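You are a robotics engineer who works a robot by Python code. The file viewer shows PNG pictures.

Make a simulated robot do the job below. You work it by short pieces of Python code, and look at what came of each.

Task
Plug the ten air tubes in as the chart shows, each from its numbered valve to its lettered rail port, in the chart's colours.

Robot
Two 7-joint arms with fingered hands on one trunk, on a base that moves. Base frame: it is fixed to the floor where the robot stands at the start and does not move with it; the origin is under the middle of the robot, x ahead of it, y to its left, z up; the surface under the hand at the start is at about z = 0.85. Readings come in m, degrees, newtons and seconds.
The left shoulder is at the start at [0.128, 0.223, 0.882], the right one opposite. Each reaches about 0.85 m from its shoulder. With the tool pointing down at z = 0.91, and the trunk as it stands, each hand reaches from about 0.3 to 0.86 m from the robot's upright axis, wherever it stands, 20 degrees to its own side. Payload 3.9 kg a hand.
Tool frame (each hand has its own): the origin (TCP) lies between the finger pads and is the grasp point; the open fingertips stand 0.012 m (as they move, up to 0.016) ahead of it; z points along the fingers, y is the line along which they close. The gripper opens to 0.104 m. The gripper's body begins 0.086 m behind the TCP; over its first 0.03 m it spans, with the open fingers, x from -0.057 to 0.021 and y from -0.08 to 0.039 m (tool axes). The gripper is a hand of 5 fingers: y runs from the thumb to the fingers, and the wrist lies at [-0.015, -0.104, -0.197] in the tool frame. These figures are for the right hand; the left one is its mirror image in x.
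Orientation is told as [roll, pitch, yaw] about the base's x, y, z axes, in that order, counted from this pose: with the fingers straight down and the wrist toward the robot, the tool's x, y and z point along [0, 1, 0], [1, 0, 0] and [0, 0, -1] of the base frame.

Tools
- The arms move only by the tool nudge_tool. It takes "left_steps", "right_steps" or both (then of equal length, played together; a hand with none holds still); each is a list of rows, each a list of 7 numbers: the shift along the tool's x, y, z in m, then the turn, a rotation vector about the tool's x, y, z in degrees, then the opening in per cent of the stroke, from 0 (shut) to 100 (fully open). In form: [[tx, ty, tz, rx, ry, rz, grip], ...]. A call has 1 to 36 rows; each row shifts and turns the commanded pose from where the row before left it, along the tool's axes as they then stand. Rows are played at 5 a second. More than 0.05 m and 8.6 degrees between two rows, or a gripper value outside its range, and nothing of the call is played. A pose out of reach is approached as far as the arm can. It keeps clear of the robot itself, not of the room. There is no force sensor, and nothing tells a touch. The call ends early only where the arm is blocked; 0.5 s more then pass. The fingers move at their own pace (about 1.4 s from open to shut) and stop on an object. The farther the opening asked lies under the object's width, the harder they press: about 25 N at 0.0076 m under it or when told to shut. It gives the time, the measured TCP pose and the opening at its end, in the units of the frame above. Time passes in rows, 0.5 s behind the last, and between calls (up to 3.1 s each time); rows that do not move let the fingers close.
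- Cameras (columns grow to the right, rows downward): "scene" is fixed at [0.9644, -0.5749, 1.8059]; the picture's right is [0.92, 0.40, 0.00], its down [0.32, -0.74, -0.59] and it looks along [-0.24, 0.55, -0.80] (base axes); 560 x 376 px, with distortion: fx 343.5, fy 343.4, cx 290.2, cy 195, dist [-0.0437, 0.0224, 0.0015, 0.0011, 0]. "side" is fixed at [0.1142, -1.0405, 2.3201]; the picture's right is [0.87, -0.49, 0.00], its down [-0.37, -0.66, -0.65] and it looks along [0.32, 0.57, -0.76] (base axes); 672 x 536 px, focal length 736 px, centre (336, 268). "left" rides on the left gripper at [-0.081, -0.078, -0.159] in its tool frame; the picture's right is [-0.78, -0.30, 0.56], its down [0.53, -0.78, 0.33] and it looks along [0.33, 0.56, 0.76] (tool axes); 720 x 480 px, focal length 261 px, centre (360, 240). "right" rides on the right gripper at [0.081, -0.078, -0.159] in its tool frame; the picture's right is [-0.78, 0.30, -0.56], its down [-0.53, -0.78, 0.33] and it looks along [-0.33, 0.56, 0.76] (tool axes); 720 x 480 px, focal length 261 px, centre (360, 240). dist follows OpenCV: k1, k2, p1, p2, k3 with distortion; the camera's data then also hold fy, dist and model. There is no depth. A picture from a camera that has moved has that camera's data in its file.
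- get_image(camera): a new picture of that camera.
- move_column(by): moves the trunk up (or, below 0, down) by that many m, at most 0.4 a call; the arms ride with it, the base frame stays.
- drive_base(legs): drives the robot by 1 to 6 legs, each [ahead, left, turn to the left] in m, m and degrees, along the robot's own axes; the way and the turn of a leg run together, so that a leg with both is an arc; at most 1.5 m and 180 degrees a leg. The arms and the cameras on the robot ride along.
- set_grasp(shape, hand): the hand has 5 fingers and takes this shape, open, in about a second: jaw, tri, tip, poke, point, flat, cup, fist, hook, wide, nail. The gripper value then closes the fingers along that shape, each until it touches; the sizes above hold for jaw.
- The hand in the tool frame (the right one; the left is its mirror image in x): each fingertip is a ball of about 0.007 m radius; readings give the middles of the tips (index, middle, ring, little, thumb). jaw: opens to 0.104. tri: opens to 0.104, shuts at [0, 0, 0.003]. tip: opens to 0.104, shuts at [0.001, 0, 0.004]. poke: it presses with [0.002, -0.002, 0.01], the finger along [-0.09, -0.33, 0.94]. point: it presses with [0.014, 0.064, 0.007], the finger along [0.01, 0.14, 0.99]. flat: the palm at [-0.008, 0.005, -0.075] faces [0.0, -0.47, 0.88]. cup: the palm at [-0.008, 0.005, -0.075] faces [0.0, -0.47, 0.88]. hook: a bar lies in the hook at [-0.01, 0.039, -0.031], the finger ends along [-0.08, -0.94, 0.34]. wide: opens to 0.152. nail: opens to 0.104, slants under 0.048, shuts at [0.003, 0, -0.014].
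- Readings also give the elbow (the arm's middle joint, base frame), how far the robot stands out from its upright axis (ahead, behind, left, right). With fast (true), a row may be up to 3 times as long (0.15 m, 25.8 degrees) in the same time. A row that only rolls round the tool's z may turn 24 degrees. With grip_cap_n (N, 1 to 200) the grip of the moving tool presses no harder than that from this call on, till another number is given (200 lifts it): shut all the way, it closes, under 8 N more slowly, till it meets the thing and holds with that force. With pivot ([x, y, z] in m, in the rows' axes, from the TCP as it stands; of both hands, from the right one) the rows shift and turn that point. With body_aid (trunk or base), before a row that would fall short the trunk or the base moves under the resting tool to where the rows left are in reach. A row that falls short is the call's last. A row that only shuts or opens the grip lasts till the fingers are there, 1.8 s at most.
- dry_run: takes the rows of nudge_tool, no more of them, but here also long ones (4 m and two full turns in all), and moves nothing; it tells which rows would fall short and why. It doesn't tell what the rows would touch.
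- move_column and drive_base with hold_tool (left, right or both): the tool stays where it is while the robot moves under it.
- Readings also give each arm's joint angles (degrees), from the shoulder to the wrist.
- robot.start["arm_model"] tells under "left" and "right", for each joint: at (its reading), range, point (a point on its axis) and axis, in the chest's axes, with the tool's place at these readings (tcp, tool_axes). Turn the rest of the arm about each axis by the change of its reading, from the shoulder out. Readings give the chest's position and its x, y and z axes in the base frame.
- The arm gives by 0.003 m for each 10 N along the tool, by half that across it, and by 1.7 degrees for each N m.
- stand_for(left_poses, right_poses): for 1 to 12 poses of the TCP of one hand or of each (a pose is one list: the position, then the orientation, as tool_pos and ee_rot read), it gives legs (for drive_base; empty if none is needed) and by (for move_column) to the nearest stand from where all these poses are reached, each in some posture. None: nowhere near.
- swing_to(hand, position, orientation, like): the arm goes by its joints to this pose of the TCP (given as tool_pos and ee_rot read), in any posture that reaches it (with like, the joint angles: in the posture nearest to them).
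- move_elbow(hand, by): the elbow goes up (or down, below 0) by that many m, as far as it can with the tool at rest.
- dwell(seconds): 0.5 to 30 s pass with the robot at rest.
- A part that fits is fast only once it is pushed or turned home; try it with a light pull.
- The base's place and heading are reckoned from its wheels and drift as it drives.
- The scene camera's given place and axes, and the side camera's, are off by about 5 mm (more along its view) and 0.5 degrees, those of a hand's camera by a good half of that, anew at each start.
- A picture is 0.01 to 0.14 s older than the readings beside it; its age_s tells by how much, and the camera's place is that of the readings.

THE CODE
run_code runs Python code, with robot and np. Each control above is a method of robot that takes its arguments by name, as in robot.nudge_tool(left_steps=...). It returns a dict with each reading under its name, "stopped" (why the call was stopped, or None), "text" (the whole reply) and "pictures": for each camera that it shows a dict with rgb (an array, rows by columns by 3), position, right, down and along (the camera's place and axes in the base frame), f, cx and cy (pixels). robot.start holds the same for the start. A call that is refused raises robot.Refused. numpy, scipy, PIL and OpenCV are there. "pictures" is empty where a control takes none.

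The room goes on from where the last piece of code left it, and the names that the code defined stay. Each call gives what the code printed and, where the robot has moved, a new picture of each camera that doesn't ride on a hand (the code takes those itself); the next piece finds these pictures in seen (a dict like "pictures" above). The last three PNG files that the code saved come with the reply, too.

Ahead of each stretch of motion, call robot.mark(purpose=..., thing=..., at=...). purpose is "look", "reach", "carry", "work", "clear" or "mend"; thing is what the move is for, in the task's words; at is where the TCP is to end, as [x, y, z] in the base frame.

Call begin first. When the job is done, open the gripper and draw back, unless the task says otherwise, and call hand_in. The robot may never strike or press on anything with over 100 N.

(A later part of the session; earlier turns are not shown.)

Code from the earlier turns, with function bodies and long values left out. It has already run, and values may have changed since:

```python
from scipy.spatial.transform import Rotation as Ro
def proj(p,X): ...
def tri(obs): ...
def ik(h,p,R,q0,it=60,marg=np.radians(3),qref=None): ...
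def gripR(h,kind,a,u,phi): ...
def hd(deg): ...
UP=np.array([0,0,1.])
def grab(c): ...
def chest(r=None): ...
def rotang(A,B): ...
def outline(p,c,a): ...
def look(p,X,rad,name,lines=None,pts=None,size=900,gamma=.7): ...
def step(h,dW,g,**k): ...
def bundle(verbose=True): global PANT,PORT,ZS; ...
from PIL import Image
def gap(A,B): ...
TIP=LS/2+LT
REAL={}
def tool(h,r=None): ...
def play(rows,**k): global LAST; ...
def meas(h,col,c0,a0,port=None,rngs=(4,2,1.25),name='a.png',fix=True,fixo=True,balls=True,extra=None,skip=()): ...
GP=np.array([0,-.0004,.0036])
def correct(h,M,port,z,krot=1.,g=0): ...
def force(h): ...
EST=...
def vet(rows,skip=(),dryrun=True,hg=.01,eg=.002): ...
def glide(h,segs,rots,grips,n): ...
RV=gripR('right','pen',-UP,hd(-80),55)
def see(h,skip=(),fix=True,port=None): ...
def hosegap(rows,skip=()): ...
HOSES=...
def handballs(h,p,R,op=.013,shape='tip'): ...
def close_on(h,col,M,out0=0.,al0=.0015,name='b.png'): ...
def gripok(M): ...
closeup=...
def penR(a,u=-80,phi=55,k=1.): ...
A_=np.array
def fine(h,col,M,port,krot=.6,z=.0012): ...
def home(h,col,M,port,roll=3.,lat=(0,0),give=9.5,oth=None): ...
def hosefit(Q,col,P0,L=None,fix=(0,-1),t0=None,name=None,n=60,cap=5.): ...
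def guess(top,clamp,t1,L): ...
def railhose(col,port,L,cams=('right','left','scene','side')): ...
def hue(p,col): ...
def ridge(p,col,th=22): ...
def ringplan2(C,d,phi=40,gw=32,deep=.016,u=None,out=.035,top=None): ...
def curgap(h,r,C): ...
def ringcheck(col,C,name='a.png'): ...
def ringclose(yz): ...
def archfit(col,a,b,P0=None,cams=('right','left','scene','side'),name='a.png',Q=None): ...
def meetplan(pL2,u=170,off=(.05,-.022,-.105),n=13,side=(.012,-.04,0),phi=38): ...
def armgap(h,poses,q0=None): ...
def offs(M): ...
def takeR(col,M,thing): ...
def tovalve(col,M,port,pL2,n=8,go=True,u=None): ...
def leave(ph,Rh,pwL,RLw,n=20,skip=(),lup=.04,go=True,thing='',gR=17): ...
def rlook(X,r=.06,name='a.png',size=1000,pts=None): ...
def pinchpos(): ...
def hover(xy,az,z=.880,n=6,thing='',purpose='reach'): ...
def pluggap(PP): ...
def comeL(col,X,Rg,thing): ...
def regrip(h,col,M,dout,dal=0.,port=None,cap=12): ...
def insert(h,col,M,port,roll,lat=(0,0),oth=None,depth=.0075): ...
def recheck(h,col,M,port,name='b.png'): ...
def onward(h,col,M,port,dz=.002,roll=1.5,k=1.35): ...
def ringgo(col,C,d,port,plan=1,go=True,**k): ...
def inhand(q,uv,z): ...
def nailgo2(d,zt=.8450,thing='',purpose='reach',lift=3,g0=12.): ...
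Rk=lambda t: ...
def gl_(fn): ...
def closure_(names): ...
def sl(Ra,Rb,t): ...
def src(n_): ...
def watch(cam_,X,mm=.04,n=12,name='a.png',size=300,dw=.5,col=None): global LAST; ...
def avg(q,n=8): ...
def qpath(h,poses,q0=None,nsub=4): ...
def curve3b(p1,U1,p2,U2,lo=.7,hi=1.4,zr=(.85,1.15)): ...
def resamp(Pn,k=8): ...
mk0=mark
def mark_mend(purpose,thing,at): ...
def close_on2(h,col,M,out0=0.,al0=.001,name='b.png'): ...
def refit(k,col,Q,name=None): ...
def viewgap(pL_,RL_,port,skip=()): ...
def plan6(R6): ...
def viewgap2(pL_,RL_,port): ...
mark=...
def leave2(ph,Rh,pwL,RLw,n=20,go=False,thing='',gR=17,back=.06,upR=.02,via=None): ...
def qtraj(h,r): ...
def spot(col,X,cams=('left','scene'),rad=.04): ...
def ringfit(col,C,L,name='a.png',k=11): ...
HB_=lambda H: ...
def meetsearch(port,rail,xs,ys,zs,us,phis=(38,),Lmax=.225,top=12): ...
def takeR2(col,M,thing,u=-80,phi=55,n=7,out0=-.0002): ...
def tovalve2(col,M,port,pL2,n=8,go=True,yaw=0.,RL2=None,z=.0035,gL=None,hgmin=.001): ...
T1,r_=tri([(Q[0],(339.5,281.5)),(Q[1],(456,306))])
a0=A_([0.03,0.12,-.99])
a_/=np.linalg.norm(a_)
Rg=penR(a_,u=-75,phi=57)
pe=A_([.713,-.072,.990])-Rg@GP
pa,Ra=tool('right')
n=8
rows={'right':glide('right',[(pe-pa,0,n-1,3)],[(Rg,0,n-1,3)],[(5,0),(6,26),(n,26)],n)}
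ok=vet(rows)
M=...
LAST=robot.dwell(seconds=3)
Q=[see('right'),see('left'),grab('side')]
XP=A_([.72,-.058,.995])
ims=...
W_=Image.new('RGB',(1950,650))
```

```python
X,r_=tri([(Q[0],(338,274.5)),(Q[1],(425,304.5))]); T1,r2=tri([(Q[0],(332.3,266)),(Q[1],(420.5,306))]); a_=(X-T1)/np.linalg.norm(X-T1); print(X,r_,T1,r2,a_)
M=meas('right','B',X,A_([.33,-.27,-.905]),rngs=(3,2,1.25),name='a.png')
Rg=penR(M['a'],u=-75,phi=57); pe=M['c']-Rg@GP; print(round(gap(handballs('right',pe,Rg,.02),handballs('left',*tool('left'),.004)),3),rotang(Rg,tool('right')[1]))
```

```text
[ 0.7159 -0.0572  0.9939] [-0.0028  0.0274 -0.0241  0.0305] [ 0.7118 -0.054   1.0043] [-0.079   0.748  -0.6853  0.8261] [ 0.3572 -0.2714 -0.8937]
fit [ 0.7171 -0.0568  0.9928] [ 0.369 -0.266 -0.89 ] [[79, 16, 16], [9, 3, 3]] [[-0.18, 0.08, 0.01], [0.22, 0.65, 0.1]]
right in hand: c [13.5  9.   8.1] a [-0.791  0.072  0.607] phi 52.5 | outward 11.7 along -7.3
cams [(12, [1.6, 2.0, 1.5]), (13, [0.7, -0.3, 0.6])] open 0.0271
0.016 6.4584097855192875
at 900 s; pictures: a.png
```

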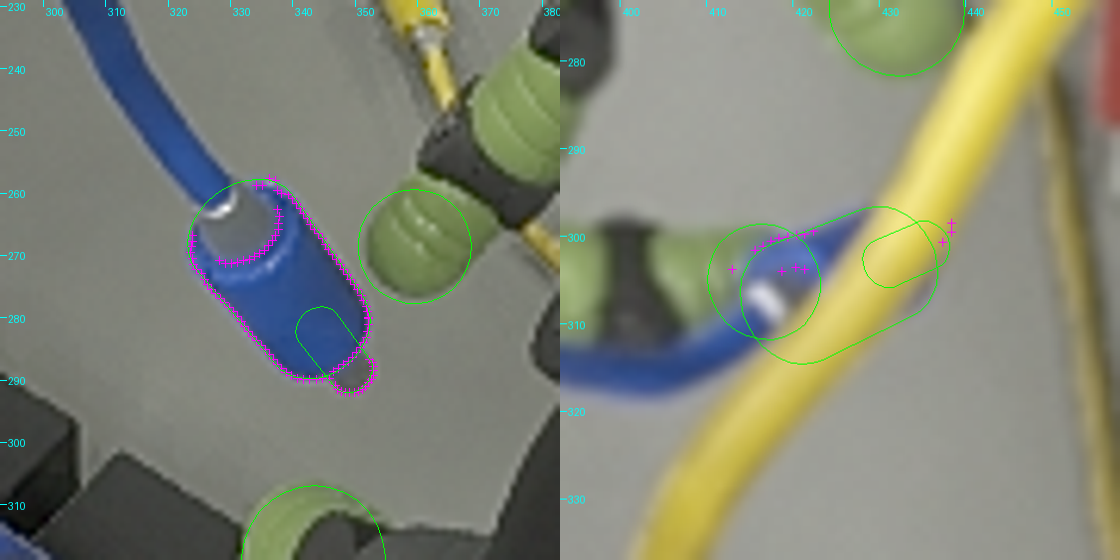

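```python
pe=M['c']-M['a']*.0012-Rg@GP; pa,Ra=tool('right'); d=pe-pa; dx=(d@Rg[:,1])*Rg[:,1]; n=5
rows={'right':glide('right',[(dx,0,2,1),(d-dx,0,4,2)],[(Rg,0,4,2)],[(3,26),(n,21)],n)}
if vet(rows):
    mark('mend','blue tube 7, grip the plug anew',pe); play(rows)
    M=meas('right','B',M['c'],M['a'],rngs=(3,2,1.25),name='a.png'); o=offs(M)
    if abs(o[0])>.004 or abs(o[1])>.006 or abs(o[2])>.004: print('not closed')
    else: M=close_on('right','B',M,out0=-.0002,al0=.001); print(gripok(M))
```

```text
5 rows; hands gap 0.015 at 1 env {'right': (0.053, 0)}
  right margin 28.0 joint 4 jump 3.0 min|q6| 40.0 err 0.0001 end [11, 49, -18, 114, 32, -40, 59] row max 0.007 2.4
fit [ 0.7197 -0.0552  0.9892] [ 0.356 -0.282 -0.891] [[59, 0, 16], [1, 1, 0]] [[-0.02, None, -0.03], [0.12, -1.32, None]]
right in hand: c [-3.1  1.1  8.1] a [-0.842 -0.016  0.539] phi 57.4 | outward 2.2 along 5.0
cams [(11, [1.6, 0.8, 1.5]), (13, [0.8, -0.3, 0.6])] open 0.0238
shift [ 1.8  1.3 -4.2]
fit [ 0.7191 -0.057   0.9914] [ 0.314 -0.385 -0.868] [[44, 0, 16], [5, 0, 1]] [[-0.0, None, -0.02], [0.04, None, 0.17]]
right in hand: c [-0.6  0.1  1.6] a [-0.888 -0.071  0.454] phi 63.0 | outward -2.0 along -0.4
cams [(11, [2.2, 0.6, 1.7]), (13, [0.8, -0.3, 0.6])] open 0.0128
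plug moved [-0.5 -1.8  2.2]
True
at 904 s; pictures: scene, side, a.png, b.png
```

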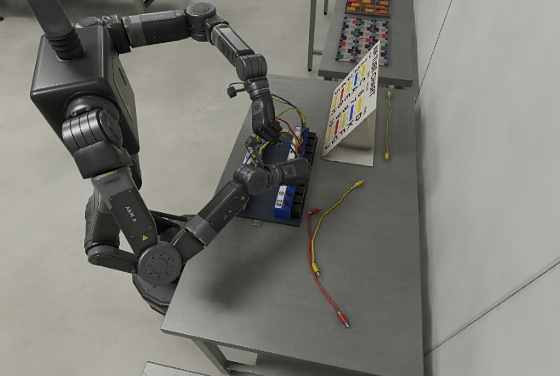

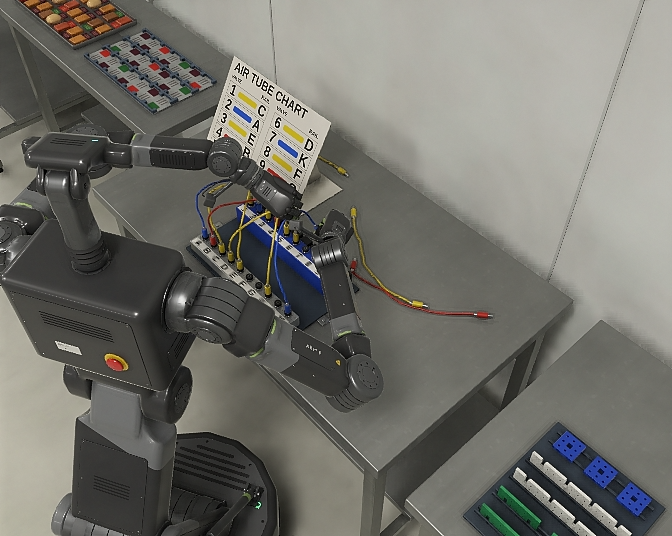

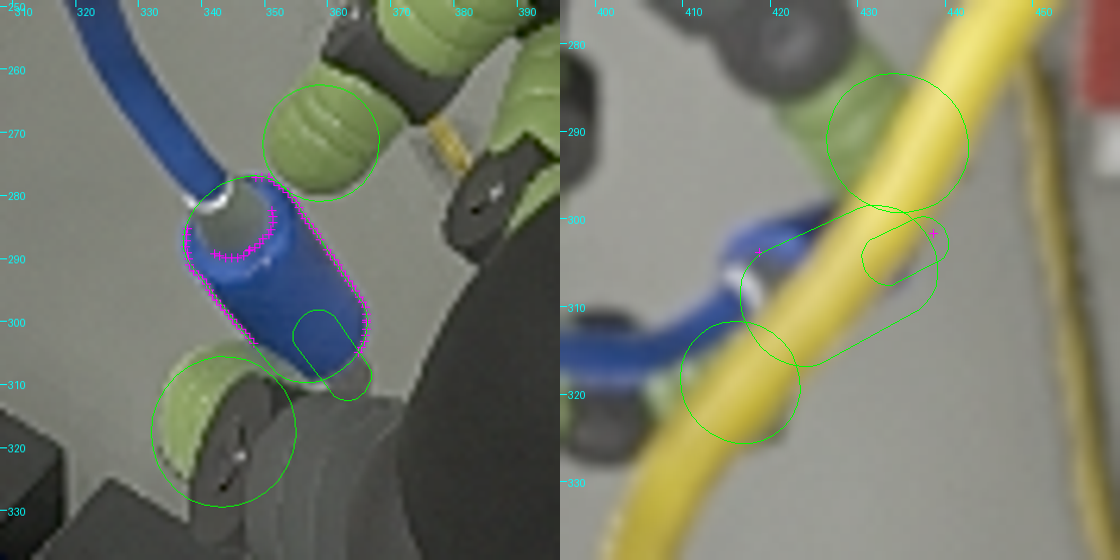

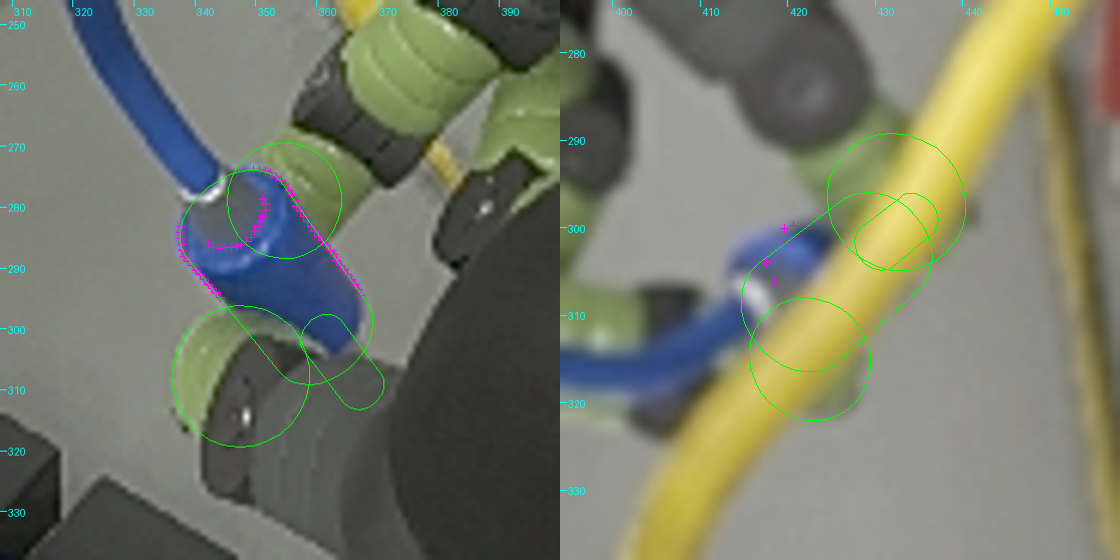

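```python
Q=[see('right',fix=True),see('left',fix=True)]; pt,Rt=REAL['right']
T1,r2=tri([(Q[0],(346.3,281.3)),(Q[1],(419.7,305.7))]); a_=A_([.35,-.30,-.887]); c_=T1+a_*.0125; print(T1,r2,c_)
M_=dict(M); M_['c']=c_; M_['a']=a_; M_['H']=(Rt.T@(c_-pt),Rt.T@a_); print((A_(offs(M_))*1e3).round(1))
M_['H']=(Rt.T@(A_([.7171,-.0568,.9928])-pt),Rt.T@a_); print((A_(offs(M_))*1e3).round(1)); print(np.array(LAST['right_fingertips'])[[0,4]].tolist())
ims=[look(q_,c_,.025*q_['f']/np.linalg.norm(c_-q_['position']),None,size=650,lines=outline(q_,c_,a_)).resize((650,650)) for q_ in Q]
W_=Image.new('RGB',(1300,650)); [W_.paste(i,(650*j,0)) for j,i in enumerate(ims)]; W_.save('b.png')
```

```text
[ 0.7117 -0.0541  1.0059] [-0.1339  1.1407 -1.167   1.2624] [ 0.7161 -0.0579  0.9948]
[-3.7 -4.4 -1.9]
[-2.1 -2.6 -1.3]
[[0.0014, 0.0105, 0.0035], [-0.0002, -0.0128, 0.0019]]
at 904 s; pictures: b.png
```

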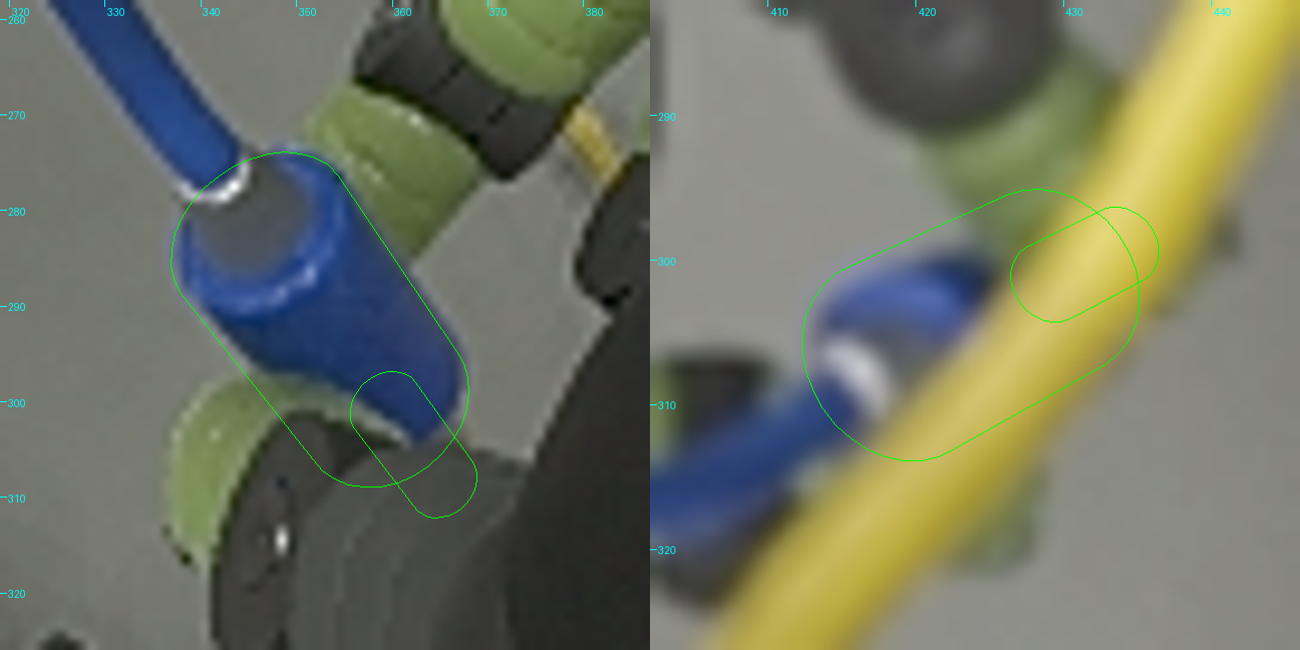

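```python
M_['c']=A_([.7171,-.0568,.9928]); M_['pose']=REAL['right']; pt,Rt=REAL['right']; nn=np.cross(a_,Rt[:,1]); nn/=np.linalg.norm(nn); nn*=np.sign(nn@Rt[:,2]); h='right'
dW=nn*-.0021+a_*-.004+Rt[:,1]*-.001
mark('mend','blue tube 7, grip the plug anew',tool(h)[0]+dW)
play({h:[[0,0,0,0,0,0,19.],step(h,dW,19),step(h,(0,0,0),19),step(h,(0,0,0),0)]},grip_cap_n=12)
Q=[see('right',fix=True),see('left',fix=True)]; pt,Rt=REAL['right']; c_=A_([.7171,-.0568,.9928])
ims=[look(q_,c_,.025*q_['f']/np.linalg.norm(c_-q_['position']),None,size=650,lines=outline(q_,c_,a_)).resize((650,650)) for q_ in Q]
W_=Image.new('RGB',(1300,650)); [W_.paste(i,(650*j,0)) for j,i in enumerate(ims)]; W_.save('b.png')
M_['H']=(Rt.T@(c_-pt),Rt.T@a_); M_['pose']=REAL['right']; print((A_(offs(M_))*1e3).round(1),np.array(LAST['right_fingertips'])[[0,4]].tolist(),LAST['right_opening'])
```

```text
[-1.   1.5 -0.6] [[0.0021, 0.0109, 0.0045], [0.0, -0.0122, 0.0018]] 0.0127
at 907 s; pictures: scene, side, b.png
```

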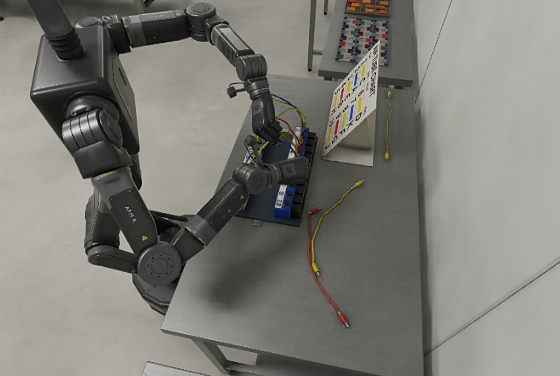

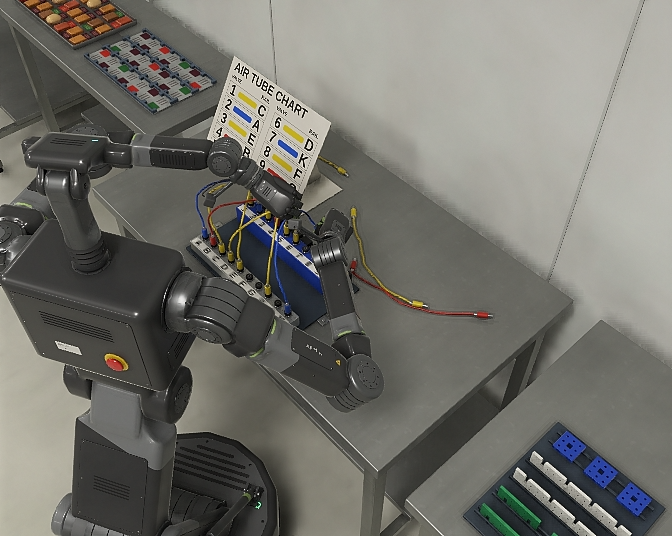

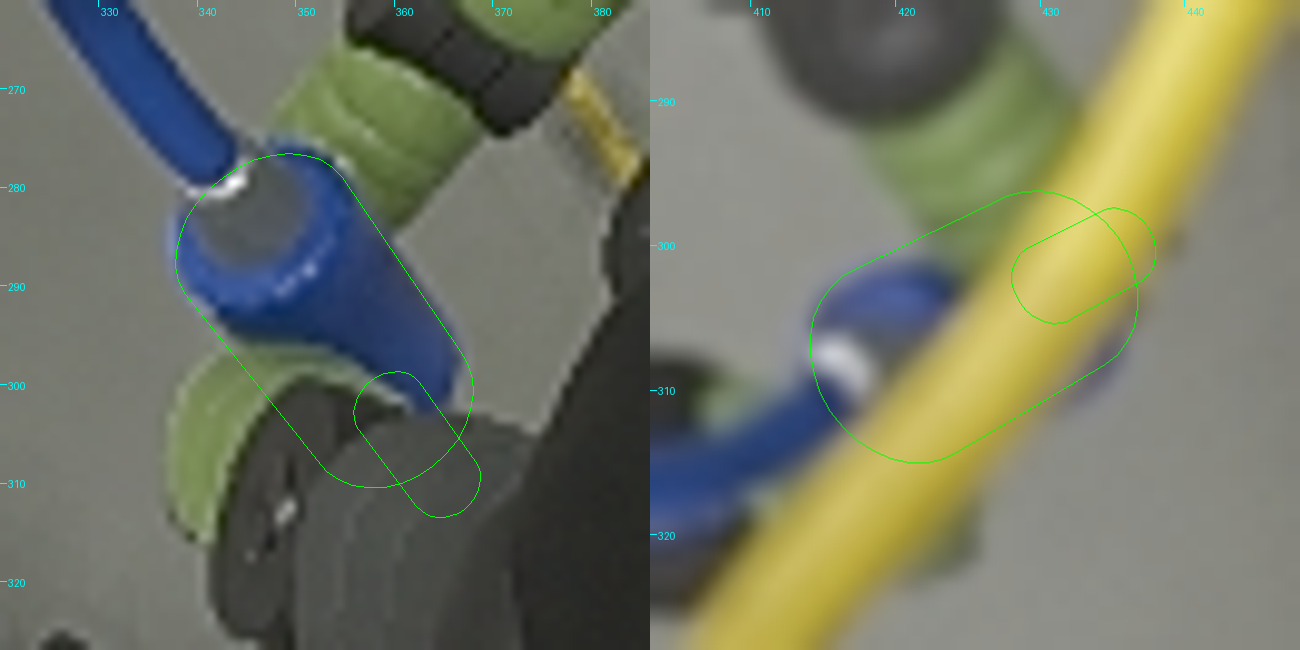

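```python
M=M_; M['Q']=Q; Q4=Q; Q4pose=REAL['left']
def campose(pL_,RL_):
    q0=Q4[1]; p0,R0=Q4pose; return pL_+RL_@R0.T@(q0['position']-p0)
def stemview(pL_,RL_,port,BR):
    c=campose(pL_,RL_); out=[]
    for z in (.001,.006):
        X_=PORT[port]+UP*z; d=X_-c; ln=np.linalg.norm(d); d/=ln; b=BR[:,:3]-c; t=b@d; pd=np.sqrt(np.maximum((b*b).sum(1)-t*t,0))-BR[:,3]
        out.append(pd[(t>0)&(t<ln+.003)].min())
    return out
def viewsearch(port,rail,cands,Rr=None,top=12,arch=None):
    Rr=RV if Rr is None else Rr; pe=PORT[port]+UP*.0275-Rr@GP; ch_=chest(); q0=np.radians(LAST['left_joint angles']); out=[]
    Rr2=Ro.from_rotvec(np.cross(Rr[:,1],UP)*np.radians(5)).as_matrix()@Rr; BRs=[handballs('right',pe-UP*dz,R_,.012) for dz in(0,.017) for R_ in(Rr,Rr2)]
    HS=list(HOSES.values())+([] if arch is None else [arch])
    for p2,u,phi in cands:
        RL2=gripR('left','rev',-UP,hd(u),phi); B=handballs('left',p2,RL2,.024)
        gh=min(gap(B,HB_(H)) for H in HS); gr=min(gap(B,b_) for b_ in BRs)
        if gh<.008 or gr<.014: continue
        v=min(list(viewgap2(p2,RL2,port).values())+[25]); sv=stemview(p2,RL2,port,BRs[0])
        q,e=ik('left',ch_[1].T@(p2-ch_[0]),ch_[1].T@RL2,q0,marg=np.radians(3))
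        if e<.001 and v>6: out.append((round(sv[0]*1e3,1),round(sv[1]*1e3,1),v,round(gh,3),round(gr,3),p2.round(3).tolist(),u,phi,round(np.linalg.norm(campose(p2,RL2)-PORT[port]),3)))
    out.sort(reverse=True)
    for o in out[:top]: print(*o)
    return out
print(np.degrees(np.arctan2(*(-tool('left')[1][:2,2])[::-1])))
arch7=HOSES['5']+A_([0,-.076,0])
pe,Re,_=correct('right',M,'7',.0035,krot=1.); print(np.degrees(np.arctan2(-Re[1,2],-Re[0,2])))
cands=[(A_([x,y,z]),u,phi) for x in(.625,.64,.655) for y in(-.06,-.045,-.03,-.015) for z in(1.105,1.125) for u in(150,160,170,180) for phi in (30,38)]
o=viewsearch('7','K',cands,arch=arch7,top=25)
```

```text
175.21042147546288
-80.2188238676236
8.9 6.8 16 0.021 0.065 [0.655, -0.015, 1.105] 150 38 0.334
8.8 6.6 17 0.018 0.066 [0.64, -0.015, 1.105] 150 38 0.34
8.7 6.4 18 0.02 0.069 [0.625, -0.015, 1.105] 150 38 0.347
8.2 6.3 15 0.04 0.067 [0.655, -0.015, 1.125] 150 38 0.349
8.1 6.0 16 0.038 0.067 [0.64, -0.015, 1.125] 150 38 0.356
8.0 5.9 17 0.039 0.07 [0.625, -0.015, 1.125] 150 38 0.362
7.9 6.1 15 0.021 0.063 [0.655, -0.015, 1.105] 150 30 0.344
7.9 5.9 19 0.026 0.05 [0.655, -0.03, 1.105] 150 38 0.327
7.8 5.7 20 0.022 0.051 [0.64, -0.03, 1.105] 150 38 0.333
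7.8 5.6 14 0.021 0.054 [0.625, -0.03, 1.105] 150 38 0.34
7.7 5.8 16 0.018 0.065 [0.64, -0.015, 1.105] 150 30 0.35
7.6 5.6 17 0.019 0.068 [0.625, -0.015, 1.105] 150 30 0.356
7.5 5.4 14 0.02 0.058 [0.655, -0.015, 1.105] 160 38 0.335
7.4 5.7 13 0.04 0.066 [0.655, -0.015, 1.125] 150 30 0.36
7.3 5.5 18 0.043 0.052 [0.655, -0.03, 1.125] 150 38 0.343
7.2 5.4 15 0.038 0.067 [0.64, -0.015, 1.125] 150 30 0.366
7.1 5.2 19 0.04 0.052 [0.64, -0.03, 1.125] 150 38 0.349
7.1 5.1 13 0.04 0.055 [0.625, -0.03, 1.125] 150 38 0.356
7.0 5.2 16 0.039 0.069 [0.625, -0.015, 1.125] 150 30 0.372
6.9 5.3 17 0.026 0.048 [0.655, -0.03, 1.105] 150 30 0.337
6.9 5.0 23 0.02 0.035 [0.655, -0.045, 1.105] 150 38 0.32
6.8 5.0 19 0.021 0.05 [0.64, -0.03, 1.105] 150 30 0.343
6.8 4.9 12 0.039 0.063 [0.655, -0.015, 1.125] 160 38 0.351
6.8 4.8 15 0.024 0.036 [0.64, -0.045, 1.105] 150 38 0.327
6.7 4.8 14 0.02 0.053 [0.625, -0.03, 1.105] 150 30 0.349
at 907 s; pictures: none, as the robot has not moved
```

```python
cands=[(A_(p),u,phi) for p in [(.635,-.04,1.11),(.64,-.035,1.107),(.645,-.04,1.107),(.65,-.03,1.105)] for u in(165,170,175) for phi in (38,)]
o=viewsearch('7','K',cands,arch=arch7,top=25)
```

```text
4.8 2.6 7 0.024 0.035 [0.64, -0.035, 1.107] 170 38 0.34
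4.5 2.3 12 0.028 0.033 [0.635, -0.04, 1.11] 170 38 0.344
4.4 2.3 9 0.024 0.029 [0.645, -0.04, 1.107] 170 38 0.335
4.3 2.2 12 0.021 0.035 [0.65, -0.03, 1.105] 175 38 0.335
4.2 1.9 19 0.023 0.032 [0.64, -0.035, 1.107] 175 38 0.341
3.9 1.6 23 0.028 0.029 [0.635, -0.04, 1.11] 175 38 0.345
3.7 1.6 20 0.024 0.027 [0.645, -0.04, 1.107] 175 38 0.337
at 907 s; pictures: none, as the robot has not moved
```

```python
mark=mark_mend
try:
    M=tovalve2('B',M,'7',A_([.638,-.037,1.11]),n=10,gL=24.,yaw=-2)
finally:
    mark=mk0
closeup(M,'7'); Image.fromarray(M['Q'][1]['rgb']).resize((1440,960)).save('c.png')
```

```text
10 rows; hands gap 0.012 at 0 env {'right': (0.02, 9), 'left': (0.127, 0)}
  right margin 30.0 joint 4 jump 3.0 min|q6| 30.0 err 0.0002 end [7, 44, -19, 106, 48, -30, 63] row max 0.01 5.3
  left margin 29.0 joint 2 jump 1.0 min|q6| 38.0 err 0.0 end [90, 9, -89, 87, 100, -40, -64] row max 0.007 0.0
  hoses {'right': (0.025, 7, '6'), 'left': (0.018, 0, '5')}
hands gap at home 0.047 env 0.005 view {'6': 20}
fit [ 0.6916 -0.0313  0.956 ] [ 0.023  0.037 -0.999] [[38, 0, 17], [32, 12, 9]] [[-0.22, None, 0.01], [-0.22, -0.06, 0.33]]
right in hand: c [ 0.5 -0.1  2.8] a [-0.825 -0.009  0.565] phi 55.6 | outward -0.3 along -0.9
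tip - port [0.1 1.7 6.2] tilt 2.5 cams [(5, [2.4, 0.9, 1.3]), (14, [-0.3, -0.6, 0.3])] open 0.0123
at 909 s; pictures: scene, side, a.png, b.png, c.png
```

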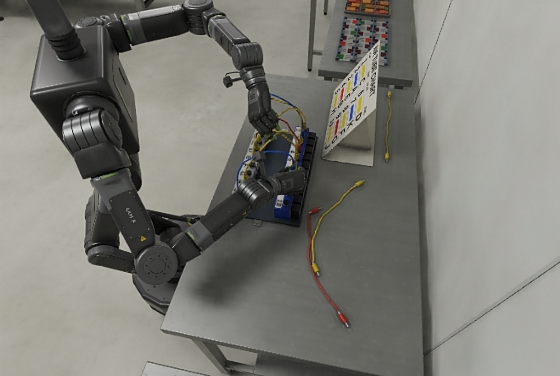

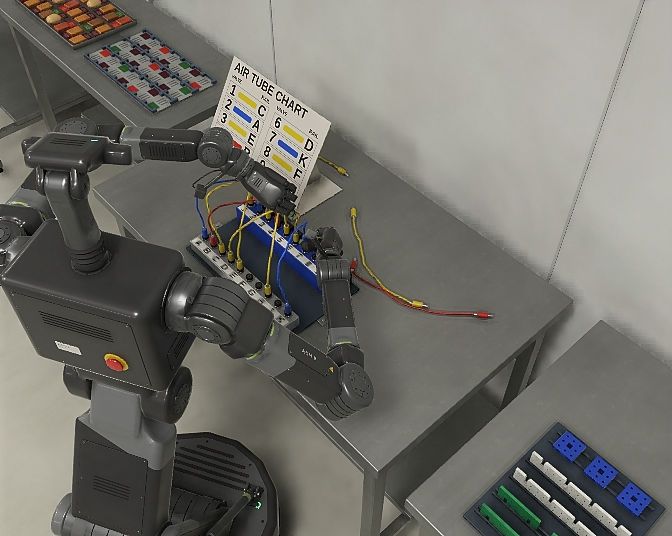

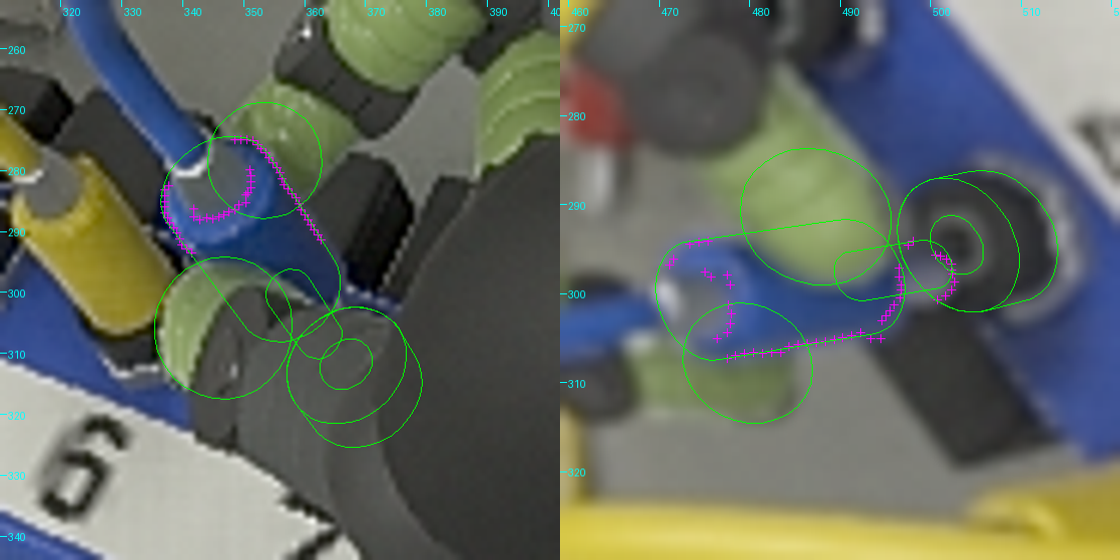

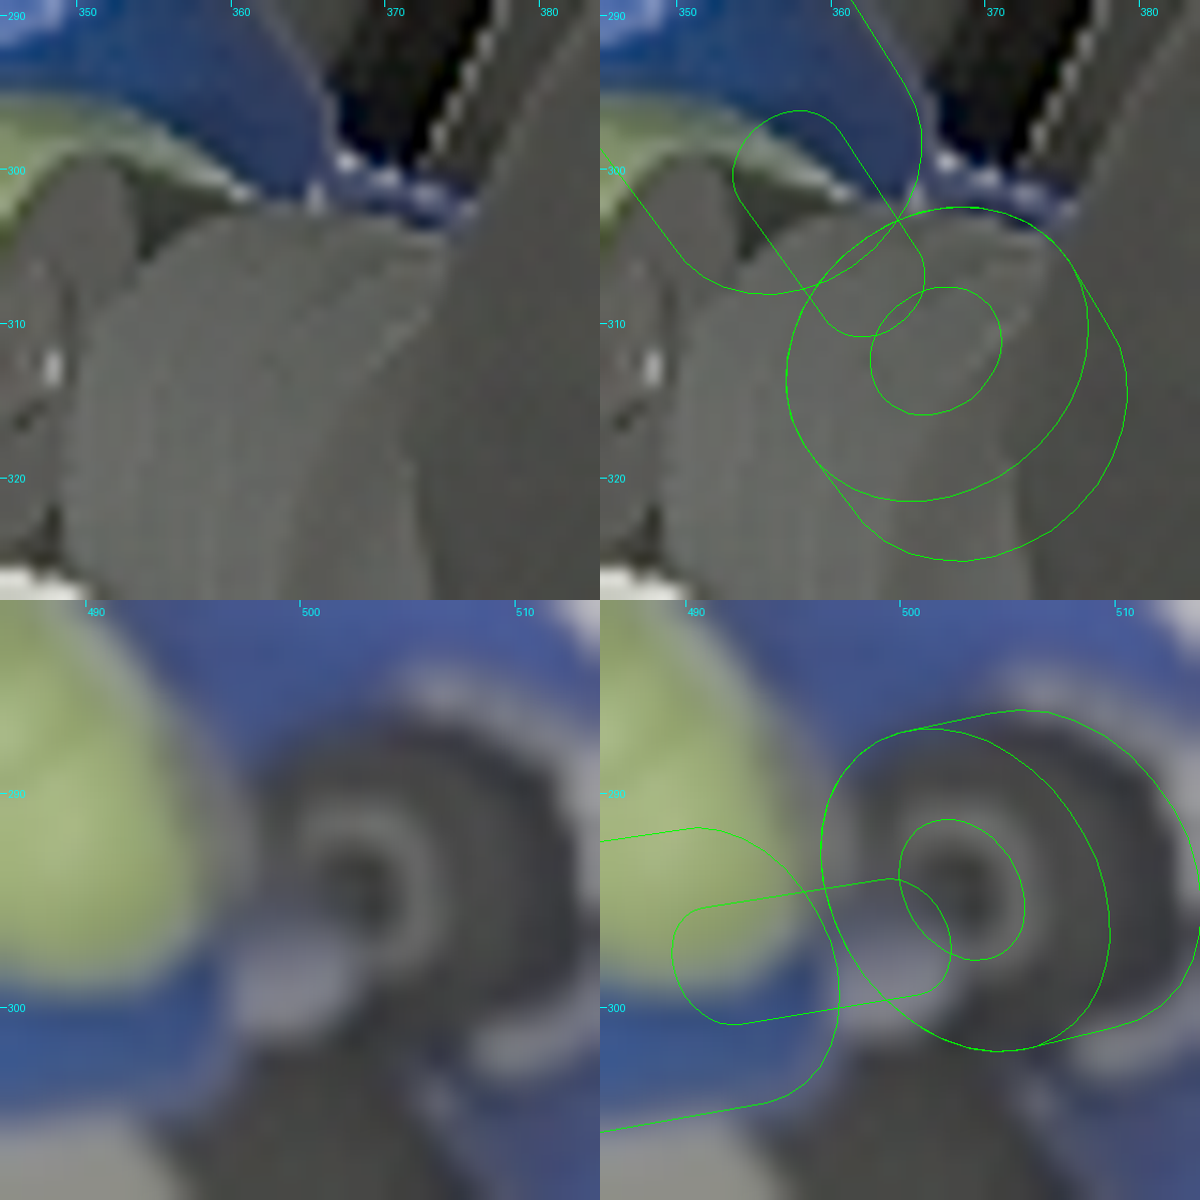

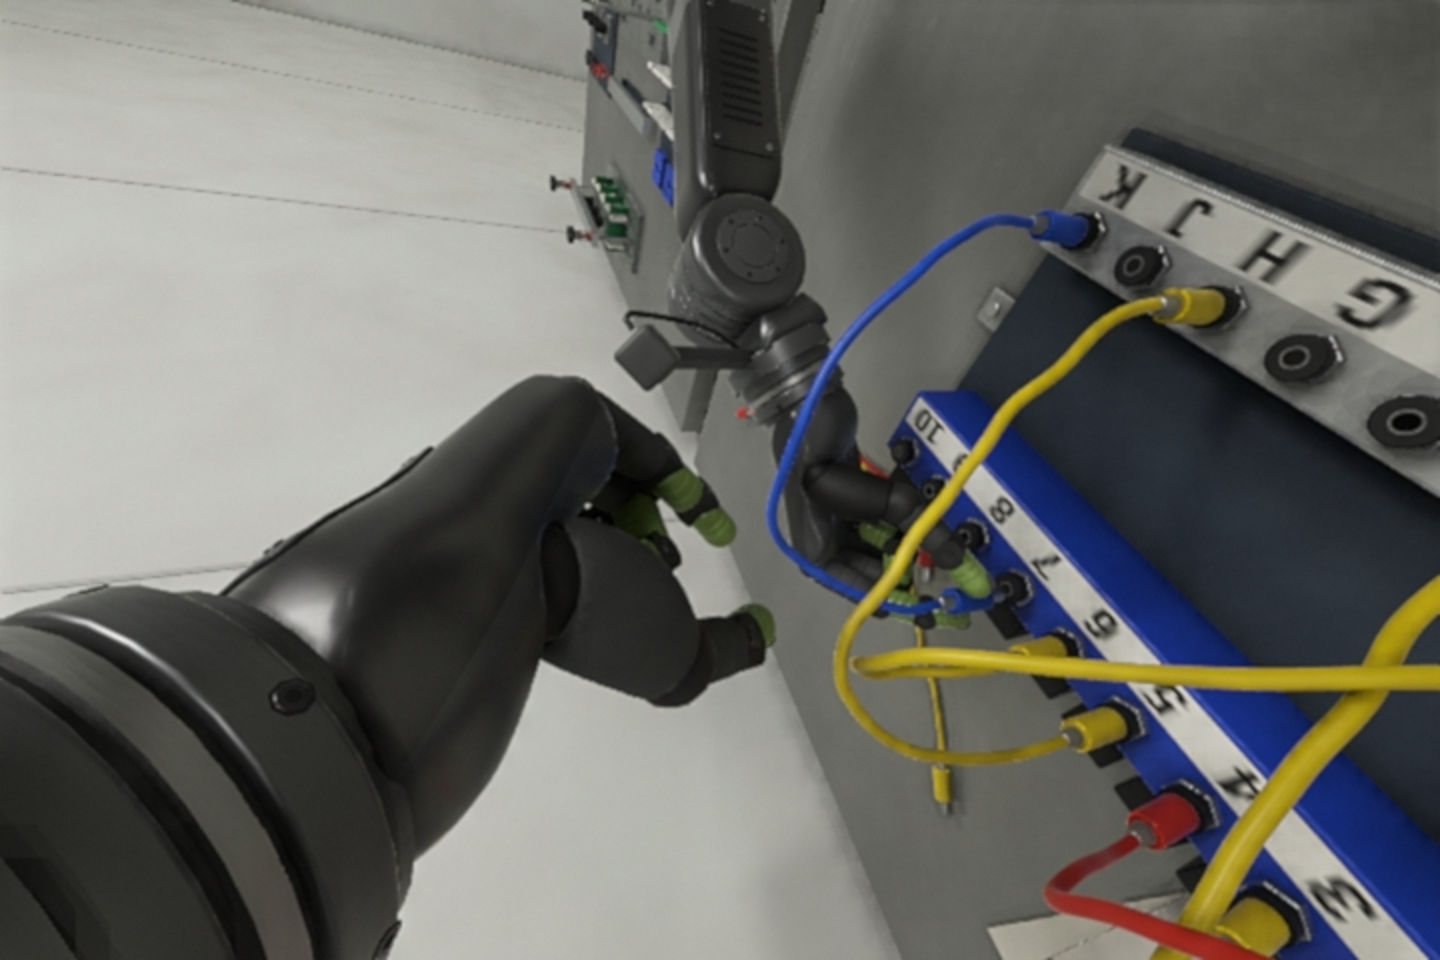

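```python
a_=A_([.035,.07,-.997]); M['a']=a_/np.linalg.norm(a_); M['c']=M['c']+A_([.0002,.0003,0]); pt,Rt=M['pose']; M['H']=(Rt.T@(M['c']-pt),Rt.T@M['a'])
mk0('mend','blue tube to valve 7',tool('right')[0]-UP*.005)
M=fine('right','B',M,'7',krot=.7); closeup(M,'7')
```

```text
fit [ 0.6919 -0.0337  0.9502] [-0.103 -0.085 -0.991] [[35, 0, 16], [29, 4, 10]] [[-0.06, None, 0.01], [-0.08, 0.29, 0.24]]
right in hand: c [-0.9 -0.   3.1] a [-0.854 -0.118  0.507] phi 59.3 | outward -0.9 along 0.5
tip - port [-2.8 -3.8  0.6] tilt 7.6 cams [(5, [2.5, 0.1, 1.5]), (14, [-0.4, -0.6, 0.3])] open 0.0106
at 910 s; pictures: scene, side, a.png, b.png
```

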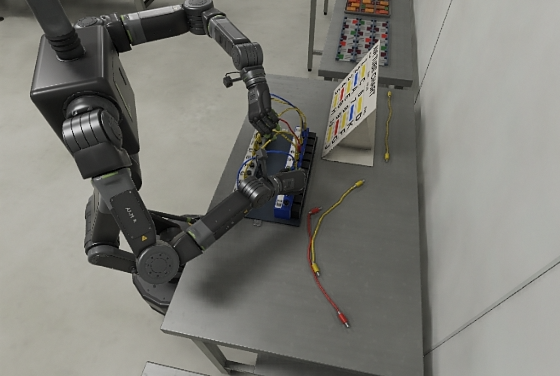

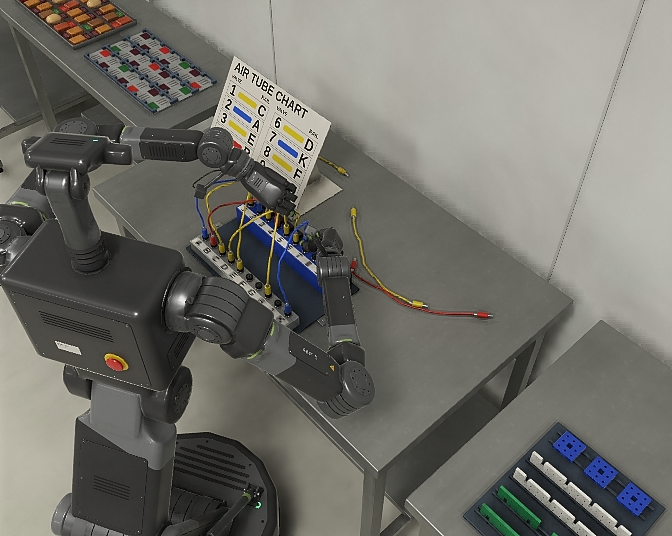

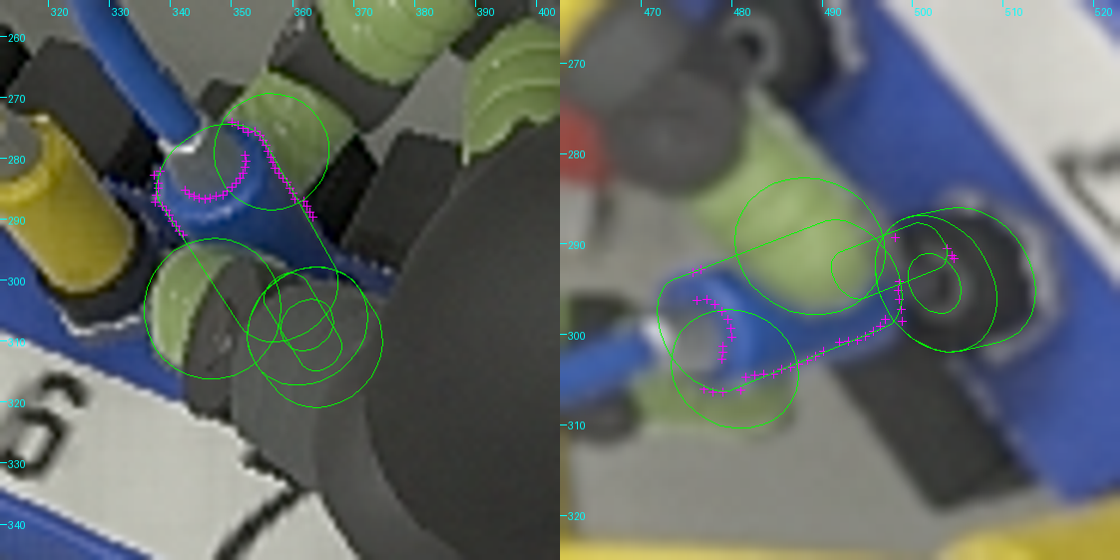

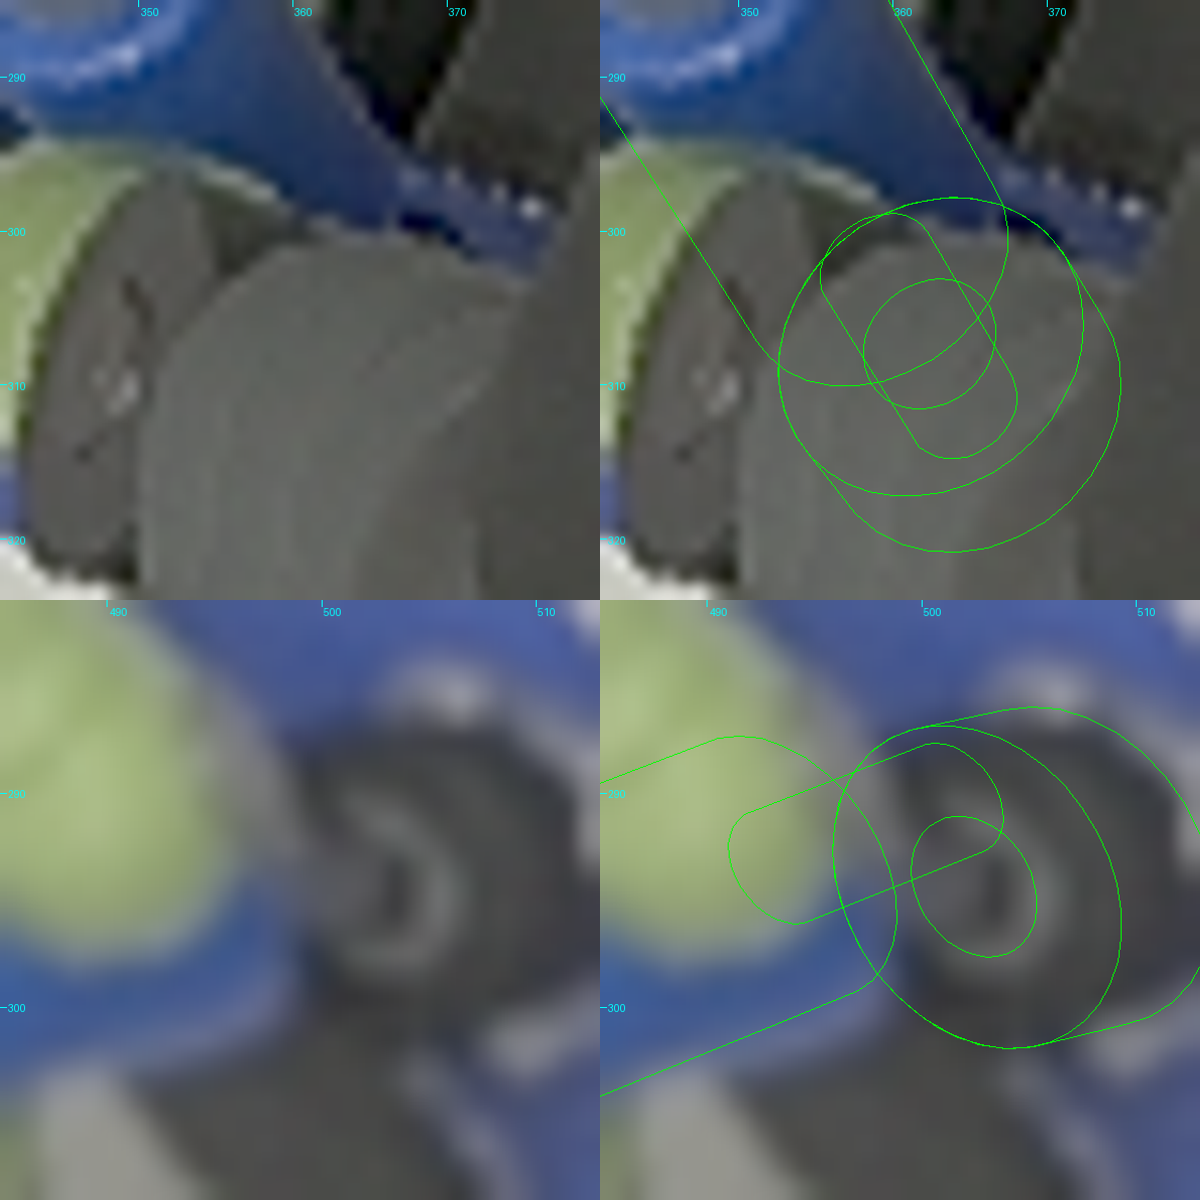

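```python
print(src('inport')); print(src('avg'))
qL=M['Q'][1]; print(proj(qL,PORT['7']+np.array([[0,0,0],[0,0,.001],[.001,0,0],[0,.001,0]])).round(2))
qa=avg(qL); look(qa,PORT['7']+UP*.012,22,'b.png',size=1000,gamma=.6)
def pin(q,uv,s=.15): return lambda c,a: (proj(q,(c+a*TIP)[None])[0]-A_(uv))/s
M2=meas('right','B',A_([.6922,-.0325,.951]),-UP,port='7',fix=False,fixo=False,extra=pin(qL,(500.7,294.5)),rngs=(2,1.25),name='a.png')
```

```text
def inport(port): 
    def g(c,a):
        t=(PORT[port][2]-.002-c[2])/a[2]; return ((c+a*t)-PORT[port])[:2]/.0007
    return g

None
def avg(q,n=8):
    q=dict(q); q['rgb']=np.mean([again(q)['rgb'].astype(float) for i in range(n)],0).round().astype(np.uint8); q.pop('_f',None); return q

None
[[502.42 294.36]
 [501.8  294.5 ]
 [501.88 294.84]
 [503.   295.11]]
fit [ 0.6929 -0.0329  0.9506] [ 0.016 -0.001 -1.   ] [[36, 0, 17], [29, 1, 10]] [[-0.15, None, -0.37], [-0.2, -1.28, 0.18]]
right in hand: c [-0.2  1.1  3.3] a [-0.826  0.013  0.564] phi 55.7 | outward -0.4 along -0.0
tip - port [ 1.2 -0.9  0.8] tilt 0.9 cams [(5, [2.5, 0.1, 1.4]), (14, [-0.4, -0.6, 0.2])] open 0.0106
at 910 s; pictures: b.png, a.png
```

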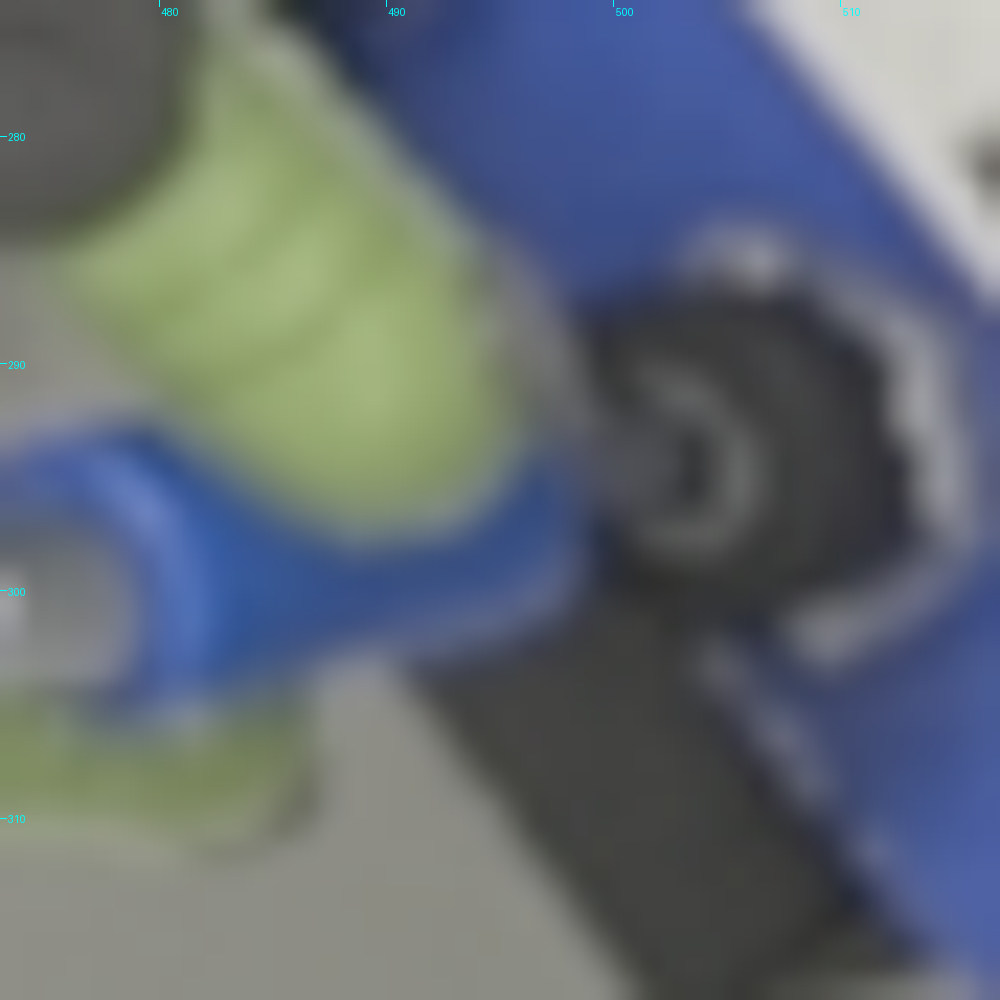

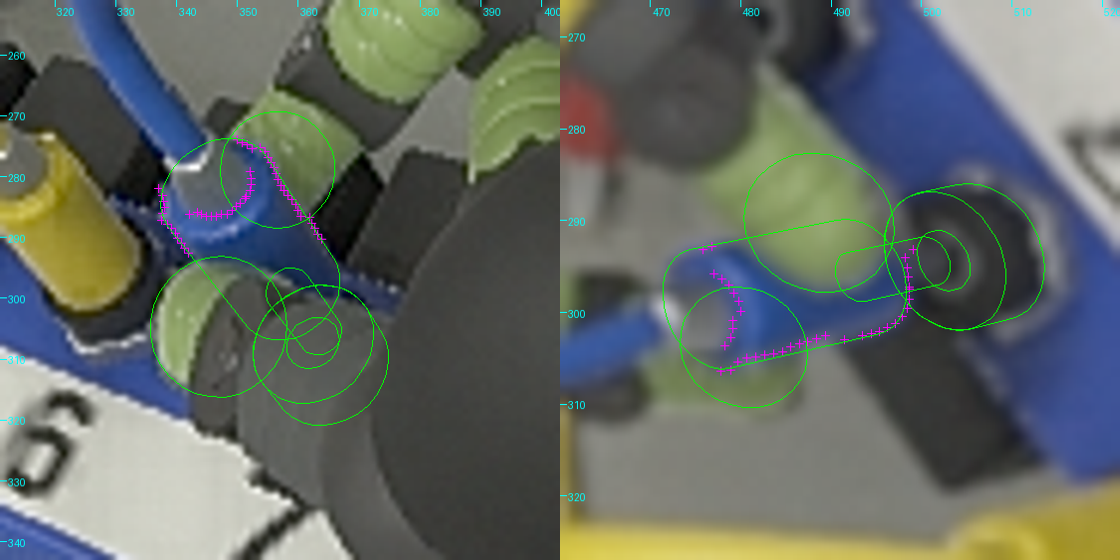

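```python
M=M2; M['err']=A_([.001,-.0008,.001])
M=insert('right','B',M,'7',5)
```

```text
fit [ 0.6907 -0.0321  0.9444] [-0.096 -0.084 -0.992] [[36, 0, 16], [26, 0, 7]] [[-0.08, None, 0.02], [0.01, None, -0.46]]
right in hand: c [ 0.2 -0.2  2.5] a [-0.851 -0.127  0.509] phi 59.1 | outward -0.9 along -0.7
tip - port [-3.8 -2.2 -5.2] tilt 7.3 cams [(4, [1.4, 0.4, 1.4]), (12, [-0.2, -0.6, 0.2])] open 0.0102
give [0.1 0.9 1.5] turn [-0.23 -0.23 -0.2 ]
not pushed home
[[0.0008, 0.0113, 0.0039], [0.0011, -0.011, 0.002]]
at 911 s; pictures: scene, side, b.png
```

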